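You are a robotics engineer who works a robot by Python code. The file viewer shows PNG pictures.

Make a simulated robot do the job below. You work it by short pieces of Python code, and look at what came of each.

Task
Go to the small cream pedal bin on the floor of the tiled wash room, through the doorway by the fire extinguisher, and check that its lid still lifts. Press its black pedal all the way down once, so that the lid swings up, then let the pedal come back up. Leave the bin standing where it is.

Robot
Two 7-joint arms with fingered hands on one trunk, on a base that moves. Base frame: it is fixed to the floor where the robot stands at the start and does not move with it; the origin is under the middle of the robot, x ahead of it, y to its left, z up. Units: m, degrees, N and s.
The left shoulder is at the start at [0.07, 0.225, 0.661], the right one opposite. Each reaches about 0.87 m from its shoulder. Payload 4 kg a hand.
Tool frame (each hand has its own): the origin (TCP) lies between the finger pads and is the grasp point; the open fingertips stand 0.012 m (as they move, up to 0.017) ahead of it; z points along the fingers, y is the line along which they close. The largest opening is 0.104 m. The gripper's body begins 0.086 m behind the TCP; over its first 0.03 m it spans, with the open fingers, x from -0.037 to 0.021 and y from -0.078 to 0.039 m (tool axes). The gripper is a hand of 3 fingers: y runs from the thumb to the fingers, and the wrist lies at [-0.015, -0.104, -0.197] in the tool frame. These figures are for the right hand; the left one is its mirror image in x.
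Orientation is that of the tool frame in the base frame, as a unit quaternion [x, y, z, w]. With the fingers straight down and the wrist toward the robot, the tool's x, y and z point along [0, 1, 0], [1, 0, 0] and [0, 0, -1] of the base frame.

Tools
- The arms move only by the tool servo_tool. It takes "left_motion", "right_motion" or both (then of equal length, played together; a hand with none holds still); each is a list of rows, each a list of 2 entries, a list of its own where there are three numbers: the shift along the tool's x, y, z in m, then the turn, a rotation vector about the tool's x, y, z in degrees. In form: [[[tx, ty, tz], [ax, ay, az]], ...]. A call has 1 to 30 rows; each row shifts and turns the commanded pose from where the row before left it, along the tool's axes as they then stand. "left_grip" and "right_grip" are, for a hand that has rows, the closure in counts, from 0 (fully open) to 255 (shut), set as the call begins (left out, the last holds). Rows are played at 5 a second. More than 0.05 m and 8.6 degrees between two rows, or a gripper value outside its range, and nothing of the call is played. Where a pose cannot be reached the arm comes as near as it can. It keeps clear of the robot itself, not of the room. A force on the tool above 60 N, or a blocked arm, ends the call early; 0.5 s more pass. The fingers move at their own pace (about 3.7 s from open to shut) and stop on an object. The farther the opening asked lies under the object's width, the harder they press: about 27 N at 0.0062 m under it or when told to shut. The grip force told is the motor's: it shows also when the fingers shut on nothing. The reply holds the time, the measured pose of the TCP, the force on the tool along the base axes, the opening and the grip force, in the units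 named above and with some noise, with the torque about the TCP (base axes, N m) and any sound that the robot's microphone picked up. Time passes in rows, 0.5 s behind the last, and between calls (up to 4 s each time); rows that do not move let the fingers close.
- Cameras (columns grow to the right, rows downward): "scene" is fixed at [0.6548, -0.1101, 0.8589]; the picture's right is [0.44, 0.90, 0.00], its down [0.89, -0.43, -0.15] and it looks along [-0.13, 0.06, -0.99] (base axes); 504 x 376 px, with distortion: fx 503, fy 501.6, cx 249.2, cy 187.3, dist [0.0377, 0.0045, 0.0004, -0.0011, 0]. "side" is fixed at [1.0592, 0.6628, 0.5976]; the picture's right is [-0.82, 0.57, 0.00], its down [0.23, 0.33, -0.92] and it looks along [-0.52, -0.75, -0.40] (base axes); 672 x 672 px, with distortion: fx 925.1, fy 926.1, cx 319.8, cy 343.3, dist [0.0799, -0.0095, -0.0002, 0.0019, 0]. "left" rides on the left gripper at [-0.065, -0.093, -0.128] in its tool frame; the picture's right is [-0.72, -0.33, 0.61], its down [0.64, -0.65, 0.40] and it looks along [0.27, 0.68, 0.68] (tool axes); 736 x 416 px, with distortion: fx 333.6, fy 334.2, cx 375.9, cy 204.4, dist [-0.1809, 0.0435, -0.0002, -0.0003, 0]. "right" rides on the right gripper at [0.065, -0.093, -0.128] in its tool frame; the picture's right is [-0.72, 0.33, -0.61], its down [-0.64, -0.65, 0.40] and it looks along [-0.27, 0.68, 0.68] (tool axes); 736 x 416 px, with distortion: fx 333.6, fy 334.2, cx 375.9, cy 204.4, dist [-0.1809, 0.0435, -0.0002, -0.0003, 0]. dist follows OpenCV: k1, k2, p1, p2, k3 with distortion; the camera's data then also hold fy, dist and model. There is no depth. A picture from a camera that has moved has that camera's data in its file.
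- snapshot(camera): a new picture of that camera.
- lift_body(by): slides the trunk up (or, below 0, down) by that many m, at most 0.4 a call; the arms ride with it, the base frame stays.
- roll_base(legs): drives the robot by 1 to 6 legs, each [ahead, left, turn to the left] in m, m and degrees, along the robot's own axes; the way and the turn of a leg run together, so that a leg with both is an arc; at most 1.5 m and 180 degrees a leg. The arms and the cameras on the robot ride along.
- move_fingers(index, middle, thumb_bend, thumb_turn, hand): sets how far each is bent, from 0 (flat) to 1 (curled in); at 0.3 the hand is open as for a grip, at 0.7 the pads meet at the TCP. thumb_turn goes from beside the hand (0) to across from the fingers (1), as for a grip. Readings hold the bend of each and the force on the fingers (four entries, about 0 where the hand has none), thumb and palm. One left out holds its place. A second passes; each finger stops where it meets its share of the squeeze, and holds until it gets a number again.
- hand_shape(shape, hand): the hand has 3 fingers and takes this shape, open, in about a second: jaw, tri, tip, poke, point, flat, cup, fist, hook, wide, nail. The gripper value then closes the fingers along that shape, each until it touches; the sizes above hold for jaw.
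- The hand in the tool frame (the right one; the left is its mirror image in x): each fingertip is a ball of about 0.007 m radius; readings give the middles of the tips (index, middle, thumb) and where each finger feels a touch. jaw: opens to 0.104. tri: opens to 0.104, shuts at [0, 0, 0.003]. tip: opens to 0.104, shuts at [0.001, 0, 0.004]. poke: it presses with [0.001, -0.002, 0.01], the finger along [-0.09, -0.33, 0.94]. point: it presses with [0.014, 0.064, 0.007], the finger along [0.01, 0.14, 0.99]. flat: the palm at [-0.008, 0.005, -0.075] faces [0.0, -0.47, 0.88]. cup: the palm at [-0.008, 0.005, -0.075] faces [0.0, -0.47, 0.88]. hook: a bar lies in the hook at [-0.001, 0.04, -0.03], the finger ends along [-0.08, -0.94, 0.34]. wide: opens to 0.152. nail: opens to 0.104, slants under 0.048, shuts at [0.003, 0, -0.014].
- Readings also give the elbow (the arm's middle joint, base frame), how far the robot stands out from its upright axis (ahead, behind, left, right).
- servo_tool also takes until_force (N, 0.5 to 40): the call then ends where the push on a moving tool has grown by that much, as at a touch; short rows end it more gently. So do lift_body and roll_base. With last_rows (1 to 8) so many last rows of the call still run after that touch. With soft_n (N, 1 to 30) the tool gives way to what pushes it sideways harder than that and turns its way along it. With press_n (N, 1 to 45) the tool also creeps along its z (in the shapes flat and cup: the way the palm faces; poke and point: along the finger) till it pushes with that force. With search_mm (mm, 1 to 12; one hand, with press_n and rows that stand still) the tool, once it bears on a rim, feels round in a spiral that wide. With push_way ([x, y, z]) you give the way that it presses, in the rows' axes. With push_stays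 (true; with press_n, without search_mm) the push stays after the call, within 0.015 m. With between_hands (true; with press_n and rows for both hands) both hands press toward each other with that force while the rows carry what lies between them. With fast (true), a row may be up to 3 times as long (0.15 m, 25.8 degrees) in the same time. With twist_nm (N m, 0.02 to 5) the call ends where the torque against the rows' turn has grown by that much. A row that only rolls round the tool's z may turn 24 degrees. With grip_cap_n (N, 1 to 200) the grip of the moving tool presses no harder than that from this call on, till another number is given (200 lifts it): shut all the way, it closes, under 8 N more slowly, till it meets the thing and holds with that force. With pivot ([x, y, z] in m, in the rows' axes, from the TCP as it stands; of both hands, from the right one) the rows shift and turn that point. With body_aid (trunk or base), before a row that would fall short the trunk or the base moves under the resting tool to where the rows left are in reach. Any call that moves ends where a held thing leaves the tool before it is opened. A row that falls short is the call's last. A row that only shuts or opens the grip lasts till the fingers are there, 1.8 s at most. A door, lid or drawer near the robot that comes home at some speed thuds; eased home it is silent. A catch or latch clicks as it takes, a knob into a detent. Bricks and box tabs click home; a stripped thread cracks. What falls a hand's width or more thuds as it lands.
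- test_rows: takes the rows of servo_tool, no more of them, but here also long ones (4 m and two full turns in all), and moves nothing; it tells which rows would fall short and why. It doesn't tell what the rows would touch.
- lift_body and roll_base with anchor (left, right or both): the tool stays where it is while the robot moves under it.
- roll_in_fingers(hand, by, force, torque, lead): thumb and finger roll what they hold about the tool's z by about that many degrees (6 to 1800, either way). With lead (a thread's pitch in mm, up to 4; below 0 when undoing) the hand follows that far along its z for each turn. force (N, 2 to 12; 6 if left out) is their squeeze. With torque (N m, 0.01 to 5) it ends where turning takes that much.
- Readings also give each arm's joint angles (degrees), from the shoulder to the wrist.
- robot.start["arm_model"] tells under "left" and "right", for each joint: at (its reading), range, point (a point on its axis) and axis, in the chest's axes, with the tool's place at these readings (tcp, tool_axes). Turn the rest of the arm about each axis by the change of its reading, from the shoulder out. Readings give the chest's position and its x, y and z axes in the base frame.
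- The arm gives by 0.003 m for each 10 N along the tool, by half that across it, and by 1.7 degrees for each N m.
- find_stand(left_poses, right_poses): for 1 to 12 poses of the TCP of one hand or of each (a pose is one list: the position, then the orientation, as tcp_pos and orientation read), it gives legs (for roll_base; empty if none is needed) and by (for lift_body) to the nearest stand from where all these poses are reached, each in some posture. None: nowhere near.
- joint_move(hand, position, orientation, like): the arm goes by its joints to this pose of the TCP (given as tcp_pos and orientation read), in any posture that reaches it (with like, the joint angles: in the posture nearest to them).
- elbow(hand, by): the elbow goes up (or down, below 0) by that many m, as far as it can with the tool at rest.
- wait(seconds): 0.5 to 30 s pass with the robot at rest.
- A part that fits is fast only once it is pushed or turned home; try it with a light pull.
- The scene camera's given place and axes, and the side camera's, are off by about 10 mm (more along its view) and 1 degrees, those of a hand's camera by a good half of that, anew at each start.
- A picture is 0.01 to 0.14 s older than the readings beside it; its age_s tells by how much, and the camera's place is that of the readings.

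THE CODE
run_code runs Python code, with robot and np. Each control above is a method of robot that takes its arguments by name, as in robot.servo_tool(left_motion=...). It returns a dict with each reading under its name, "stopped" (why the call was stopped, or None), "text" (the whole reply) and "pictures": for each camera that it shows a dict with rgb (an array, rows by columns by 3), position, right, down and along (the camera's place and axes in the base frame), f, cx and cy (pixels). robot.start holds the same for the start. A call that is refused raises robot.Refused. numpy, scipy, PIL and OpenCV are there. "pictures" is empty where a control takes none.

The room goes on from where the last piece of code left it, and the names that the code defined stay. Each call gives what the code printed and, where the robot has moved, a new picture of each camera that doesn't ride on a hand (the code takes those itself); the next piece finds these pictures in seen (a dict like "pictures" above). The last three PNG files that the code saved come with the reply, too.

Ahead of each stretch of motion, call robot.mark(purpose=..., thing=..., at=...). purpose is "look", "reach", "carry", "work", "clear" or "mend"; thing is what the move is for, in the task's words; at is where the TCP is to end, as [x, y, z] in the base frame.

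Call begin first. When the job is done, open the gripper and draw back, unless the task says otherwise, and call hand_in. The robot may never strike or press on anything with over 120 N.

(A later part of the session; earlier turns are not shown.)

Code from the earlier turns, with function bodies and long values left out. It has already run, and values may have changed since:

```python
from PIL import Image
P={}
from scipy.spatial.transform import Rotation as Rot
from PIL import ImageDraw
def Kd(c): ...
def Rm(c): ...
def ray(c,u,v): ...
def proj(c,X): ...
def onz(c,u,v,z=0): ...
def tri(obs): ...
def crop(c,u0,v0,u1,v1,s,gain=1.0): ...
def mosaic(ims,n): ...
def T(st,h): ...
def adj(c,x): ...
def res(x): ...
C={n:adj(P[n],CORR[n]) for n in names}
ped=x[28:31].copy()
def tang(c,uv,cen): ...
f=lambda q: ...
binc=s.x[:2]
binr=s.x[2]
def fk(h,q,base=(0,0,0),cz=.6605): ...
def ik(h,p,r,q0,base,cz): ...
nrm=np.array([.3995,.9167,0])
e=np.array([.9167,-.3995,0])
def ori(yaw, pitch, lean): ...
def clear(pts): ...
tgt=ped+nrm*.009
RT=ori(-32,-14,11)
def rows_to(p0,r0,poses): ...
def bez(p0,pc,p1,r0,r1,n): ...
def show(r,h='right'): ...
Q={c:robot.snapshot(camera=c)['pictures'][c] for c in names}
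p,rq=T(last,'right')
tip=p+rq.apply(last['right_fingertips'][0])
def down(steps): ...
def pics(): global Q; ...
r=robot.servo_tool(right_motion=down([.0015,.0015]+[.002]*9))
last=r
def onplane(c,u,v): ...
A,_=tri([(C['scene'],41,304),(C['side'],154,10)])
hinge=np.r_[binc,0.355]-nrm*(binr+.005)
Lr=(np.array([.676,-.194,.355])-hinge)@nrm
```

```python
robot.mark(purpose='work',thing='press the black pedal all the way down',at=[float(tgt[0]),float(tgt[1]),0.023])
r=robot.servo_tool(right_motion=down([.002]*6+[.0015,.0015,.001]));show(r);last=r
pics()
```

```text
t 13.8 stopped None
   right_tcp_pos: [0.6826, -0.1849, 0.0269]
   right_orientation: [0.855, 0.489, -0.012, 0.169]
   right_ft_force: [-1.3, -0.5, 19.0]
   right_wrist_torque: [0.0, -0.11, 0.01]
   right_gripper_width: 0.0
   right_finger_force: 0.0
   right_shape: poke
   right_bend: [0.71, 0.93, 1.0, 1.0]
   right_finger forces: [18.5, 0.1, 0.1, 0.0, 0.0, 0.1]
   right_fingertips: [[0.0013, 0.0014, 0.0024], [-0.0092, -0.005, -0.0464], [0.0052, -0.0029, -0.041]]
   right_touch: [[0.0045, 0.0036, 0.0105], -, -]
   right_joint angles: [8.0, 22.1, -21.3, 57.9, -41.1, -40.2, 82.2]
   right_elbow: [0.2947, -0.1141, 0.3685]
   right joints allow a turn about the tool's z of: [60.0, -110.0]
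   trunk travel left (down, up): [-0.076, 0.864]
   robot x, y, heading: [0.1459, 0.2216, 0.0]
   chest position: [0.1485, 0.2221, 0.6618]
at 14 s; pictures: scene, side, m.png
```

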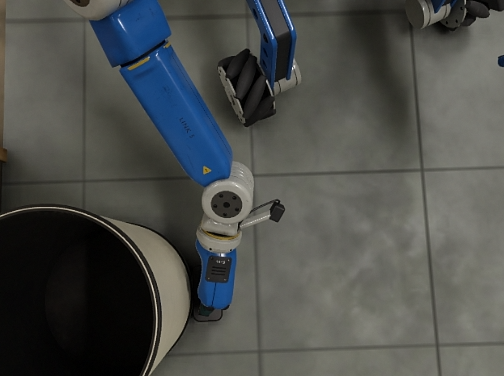

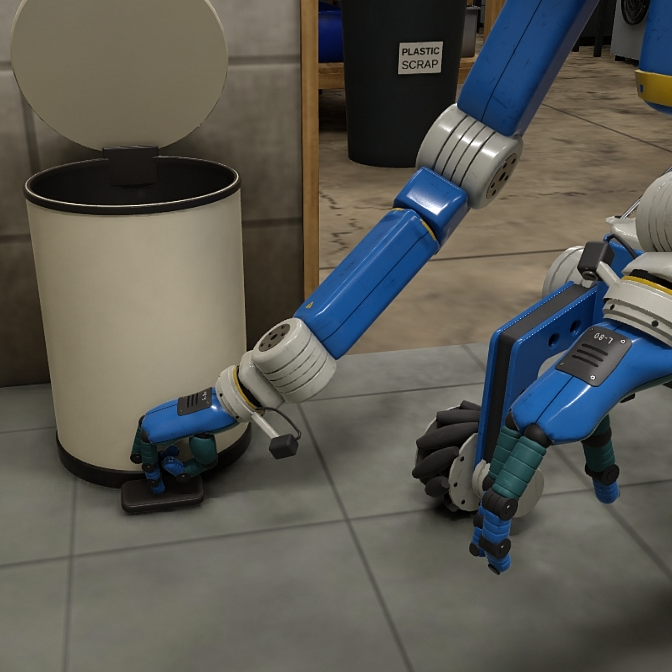

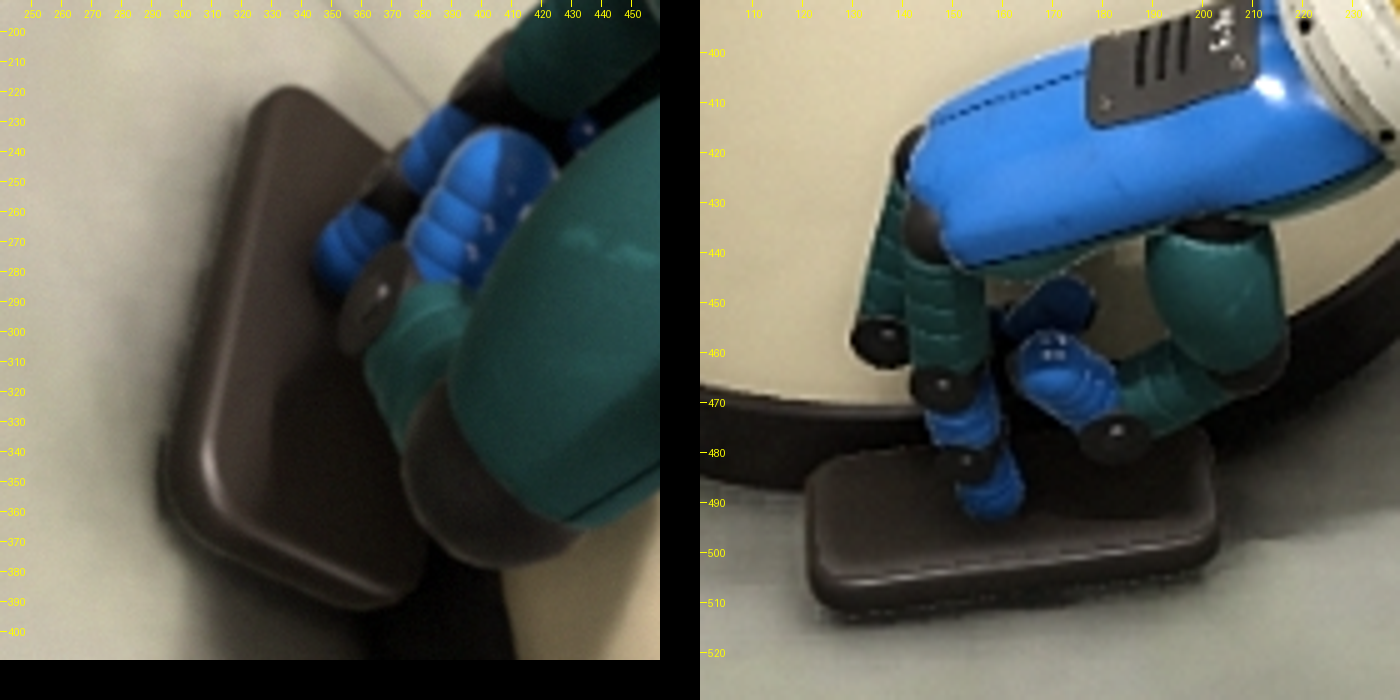

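```python
im=Image.fromarray(Q['side']['rgb']).crop((0,0,300,240)).resize((1200,960),Image.BICUBIC);d=ImageDraw.Draw(im)
H=onplane(C['side'],130,152);print('hinge',H,(H[:2]-binc)@nrm[:2])
for a,col in((60,'red'),(70,'yellow'),(80,'cyan')):
    dirv=nrm*np.cos(np.radians(a))+[0,0,np.sin(np.radians(a))]
    h0=np.r_[binc,0.36]-nrm*(binr+.008)
    pts=[h0+dirv*(binr+.008+(binr+.002)*np.cos(t))+e*(binr+.002)*np.sin(t) for t in np.linspace(0,2*np.pi,100)]
    d.line([tuple((uv+.5)*4) for uv in proj(C['side'],pts)],fill=col)
im.save('a.png')
for v in(502.5,510): 
    o,w=ray(C['side'],163,v);t=((ped+nrm*.025-o)@nrm)/(w@nrm);print(o+w*t)
```

```text
hinge [ 0.5254 -0.5377  0.3295] -0.22426427138792152
[ 0.6851 -0.1707  0.0136]
[ 0.6857 -0.171   0.0037]
at 14 s; pictures: a.png
```

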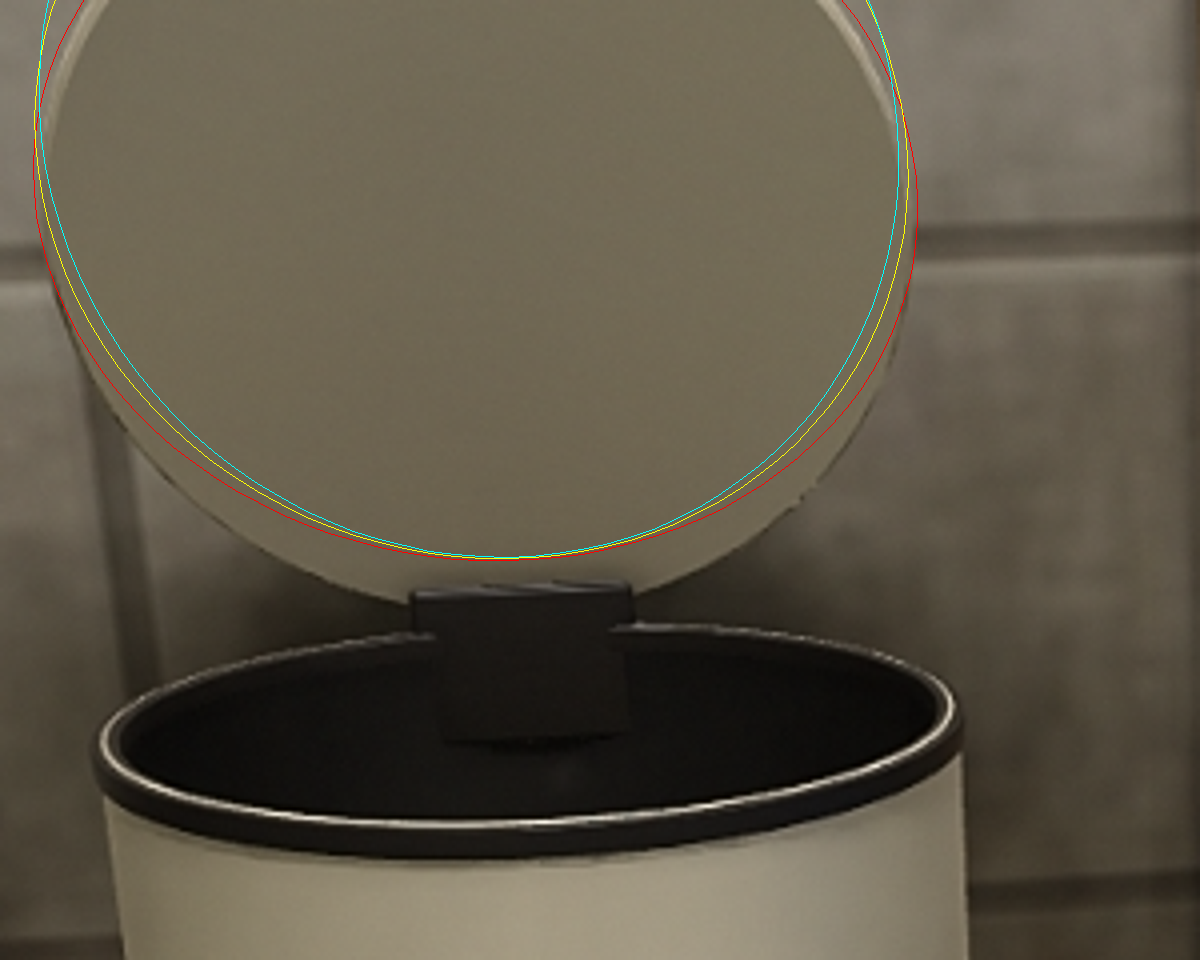

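```python
Qo=Q
robot.mark(purpose='work',thing='press the black pedal all the way down',at=[0.682,-0.185,0.025])
r=robot.servo_tool(right_motion=down([.001,.001]));show(r);last=r
pics()
df=np.abs(Q['side']['rgb'].astype(int)-Qo['side']['rgb'].astype(int)).clip(0,63)*4
Image.fromarray(df.astype(np.uint8)).save('a.png')
```

```text
t 14.7 stopped None
   right_tcp_pos: [0.6832, -0.1854, 0.027]
   right_orientation: [0.856, 0.488, -0.012, 0.171]
   right_ft_force: [-1.8, -2.7, 21.6]
   right_wrist_torque: [-0.02, -0.15, 0.0]
   right_gripper_width: 0.0
   right_finger_force: 0.0
   right_shape: poke
   right_bend: [0.71, 0.93, 1.0, 1.0]
   right_finger forces: [21.4, 0.0, 0.0, 0.0, 0.0, 0.1]
   right_fingertips: [[0.0018, -0.0024, 0.002], [-0.0092, -0.005, -0.0464], [0.0052, -0.0029, -0.041]]
   right_touch: [[0.0051, 0.0013, 0.0099], -, -]
   right_joint angles: [8.4, 22.0, -21.2, 57.0, -41.7, -39.8, 82.9]
   right_elbow: [0.2967, -0.1108, 0.3676]
   right joints allow a turn about the tool's z of: [50.0, -110.0]
   trunk travel left (down, up): [-0.076, 0.864]
   robot x, y, heading: [0.1459, 0.2216, 0.0]
   chest position: [0.1482, 0.2224, 0.6618]
at 15 s; pictures: scene, side, m.png, a.png
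```

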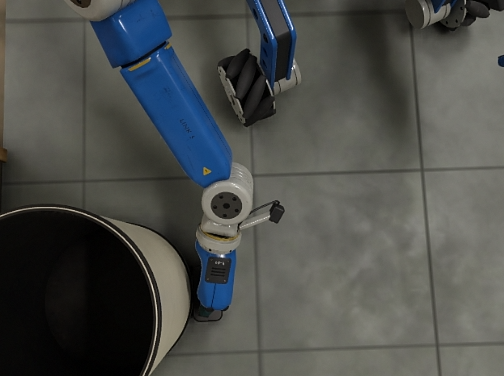

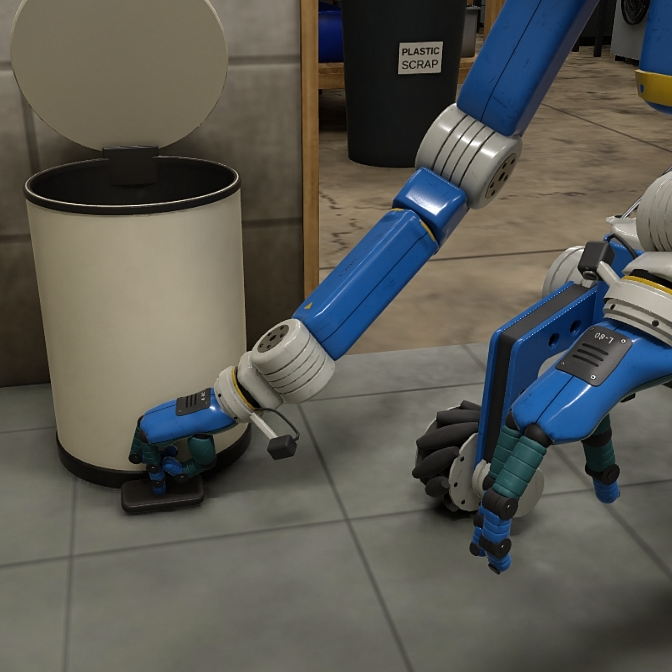

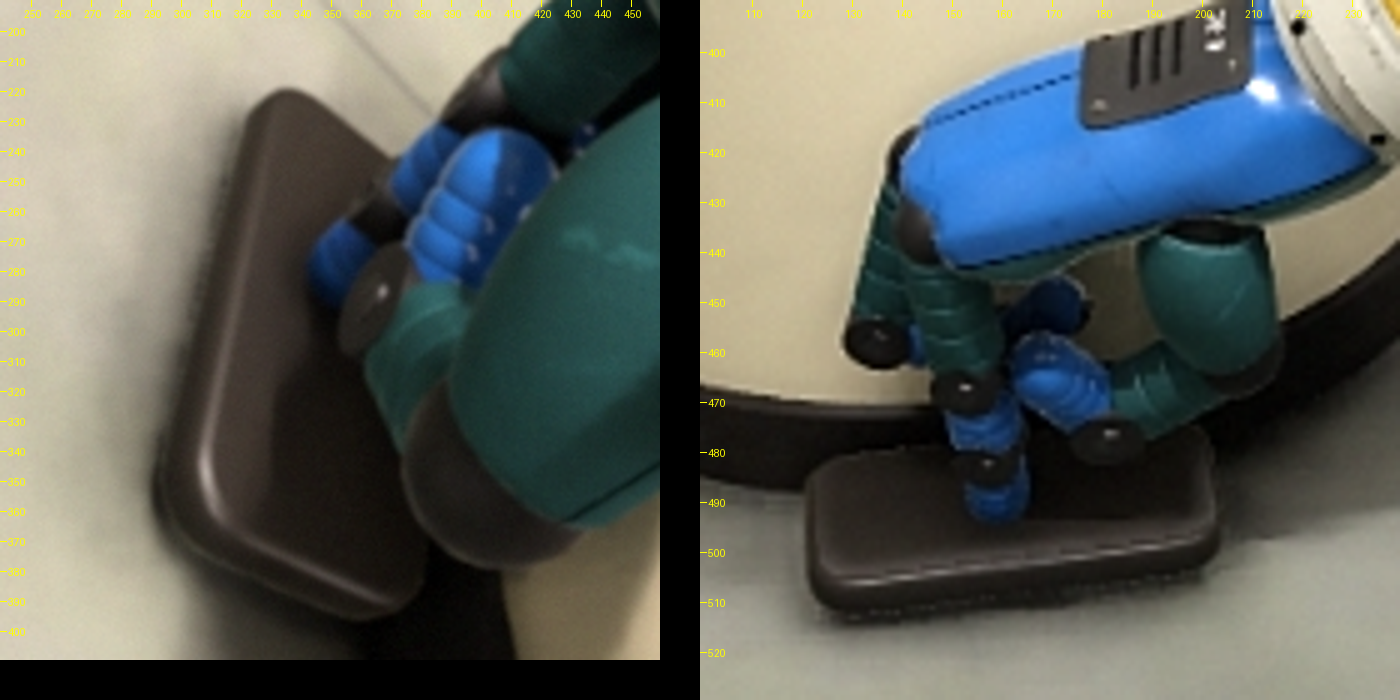

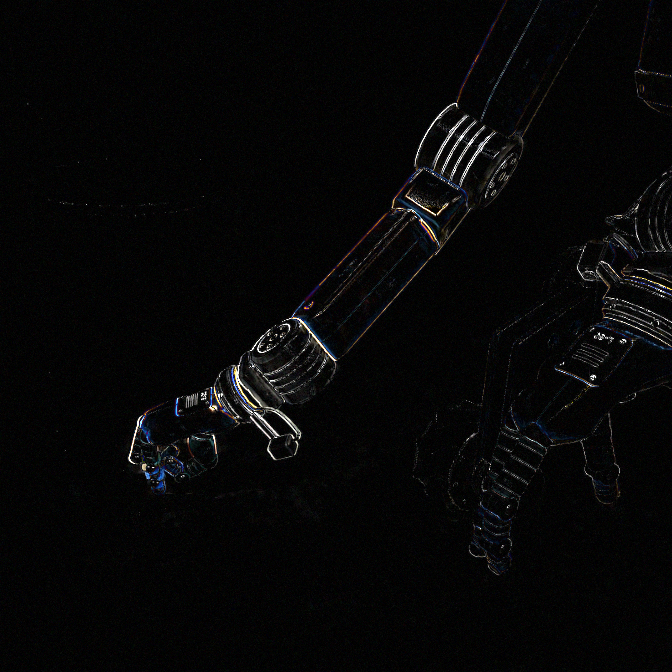

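```python
ups=[.002]+[.004]*6+[.003,.0015,.0015]+[.001]*4+[.002,.004,.008]
pa=np.array([.679,-.1855,.015+sum(ups)]);pb=np.array([.58,-.06,.2]);pcn=np.array([.665,-.16,.14])
rb=ori(-10,-4,3);dv=(RT.inv()*rb).as_rotvec();poses=[]
for s in(.07,.18,.32,.48,.64,.78,.89,.965,1):
    poses.append(((1-s)**2*pa+2*s*(1-s)*pcn+s*s*pb,RT*Rot.from_rotvec(dv*s)))
rows=down([-u for u in ups])+rows_to(pa,RT,poses)
t=robot.test_rows(right_motion=rows)['text'];print(t);assert t.startswith('every')
robot.mark(purpose='clear',thing='let the black pedal come back up',at=pb.tolist())
r=robot.servo_tool(right_motion=rows);show(r)
if r['stopped'] is None:
    r=robot.hand_shape(shape='jaw',hand='right');show(r)
last=r
Q={c:robot.snapshot(camera=c)['pictures'][c] for c in ('scene','side')}
mosaic([Image.fromarray((np.abs(Q[c]['rgb'].astype(int)-P[c]['rgb'].astype(int)).clip(0,63)*4).astype(np.uint8)) for c in Q],2).save('a.png')
```

```text
every row is in reach
right fingertips at the last pose, as now bent (base frame): [[0.579, -0.057, 0.198], [0.572, -0.065, 0.247], [0.576, -0.051, 0.24]]
t 20.3 stopped None
   right_tcp_pos: [0.58, -0.0586, 0.1997]
   right_orientation: [0.765, 0.643, 0.001, 0.04]
   right_ft_force: [0.3, -0.2, -0.1]
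   right_wrist_torque: [-0.02, -0.01, -0.01]
   right_gripper_width: 0.0
   right_finger_force: 0.1
   right_shape: poke
   right_bend: [0.71, 0.93, 1.0, 1.0]
   right_finger forces: [0.0, 0.0, 0.0, 0.0, 0.0, 0.0]
   right_fingertips: [[0.0021, 0.0011, 0.0035], [-0.0092, -0.005, -0.0464], [0.0052, -0.0029, -0.041]]
   right_joint angles: [-10.4, 41.7, -23.8, 120.5, 0.2, -63.9, 50.0]
   right_elbow: [0.1891, -0.2083, 0.4156]
   right joints allow a turn about the tool's z of: [100.0, -60.0]
   trunk travel left (down, up): [-0.076, 0.864]
   robot x, y, heading: [0.1459, 0.2216, 0.0]
   chest position: [0.1499, 0.2207, 0.6612]
   heard: thud
t 21.2 stopped None
   right_tcp_pos: [0.5802, -0.0588, 0.1994]
   right_orientation: [0.765, 0.643, 0.001, 0.039]
   right_ft_force: [-0.1, 0.3, -0.9]
   right_wrist_torque: [0.03, -0.02, 0.01]
   right_gripper_width: 0.0956
   right_finger_force: 0.0
   right_shape: jaw
   right_bend: [0.32, 0.33, 0.33, 0.97]
   right_finger forces: [0.0, 0.0, 0.0, 0.1, 0.0, 0.0]
   right_fingertips: [[0.0069, 0.0558, 0.0035], [-0.011, 0.0549, 0.0047], [-0.0005, -0.0568, 0.003]]
   right_joint angles: [-10.4, 41.7, -23.8, 120.5, 0.3, -63.9, 50.1]
   right_elbow: [0.1887, -0.2061, 0.416]
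   trunk travel left (down, up): [-0.076, 0.864]
   robot x, y, heading: [0.1459, 0.2216, 0.0]
   chest position: [0.1499, 0.2207, 0.6612]
at 21 s; pictures: scene, side, a.png
```

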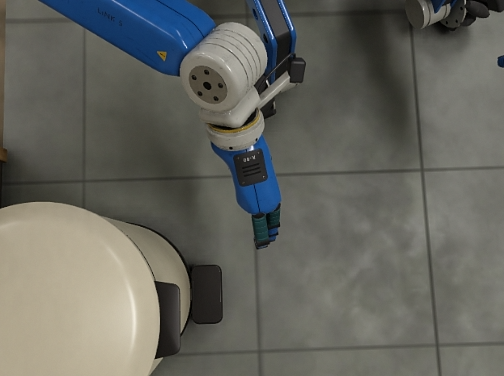

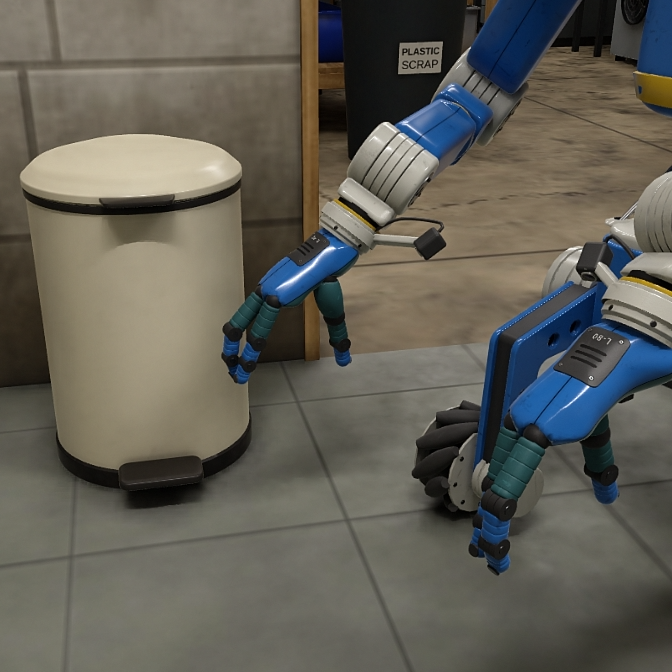

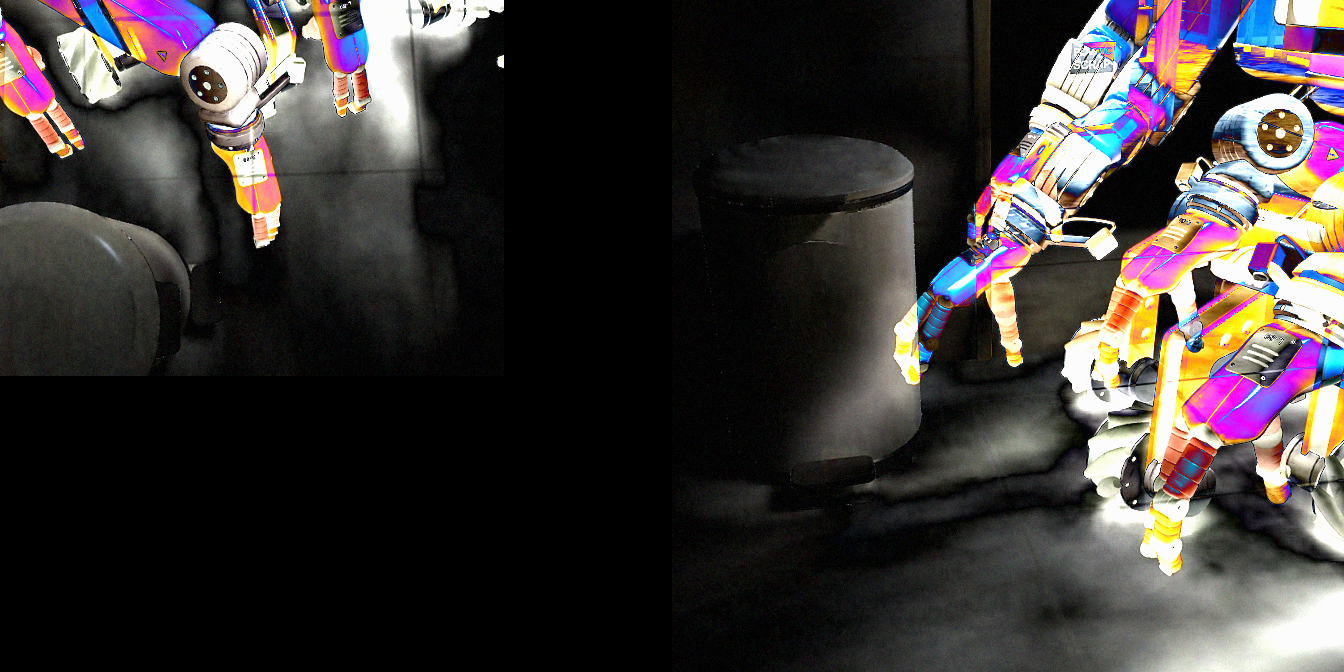

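Request:
hand_in()

```text
Handed in.
```

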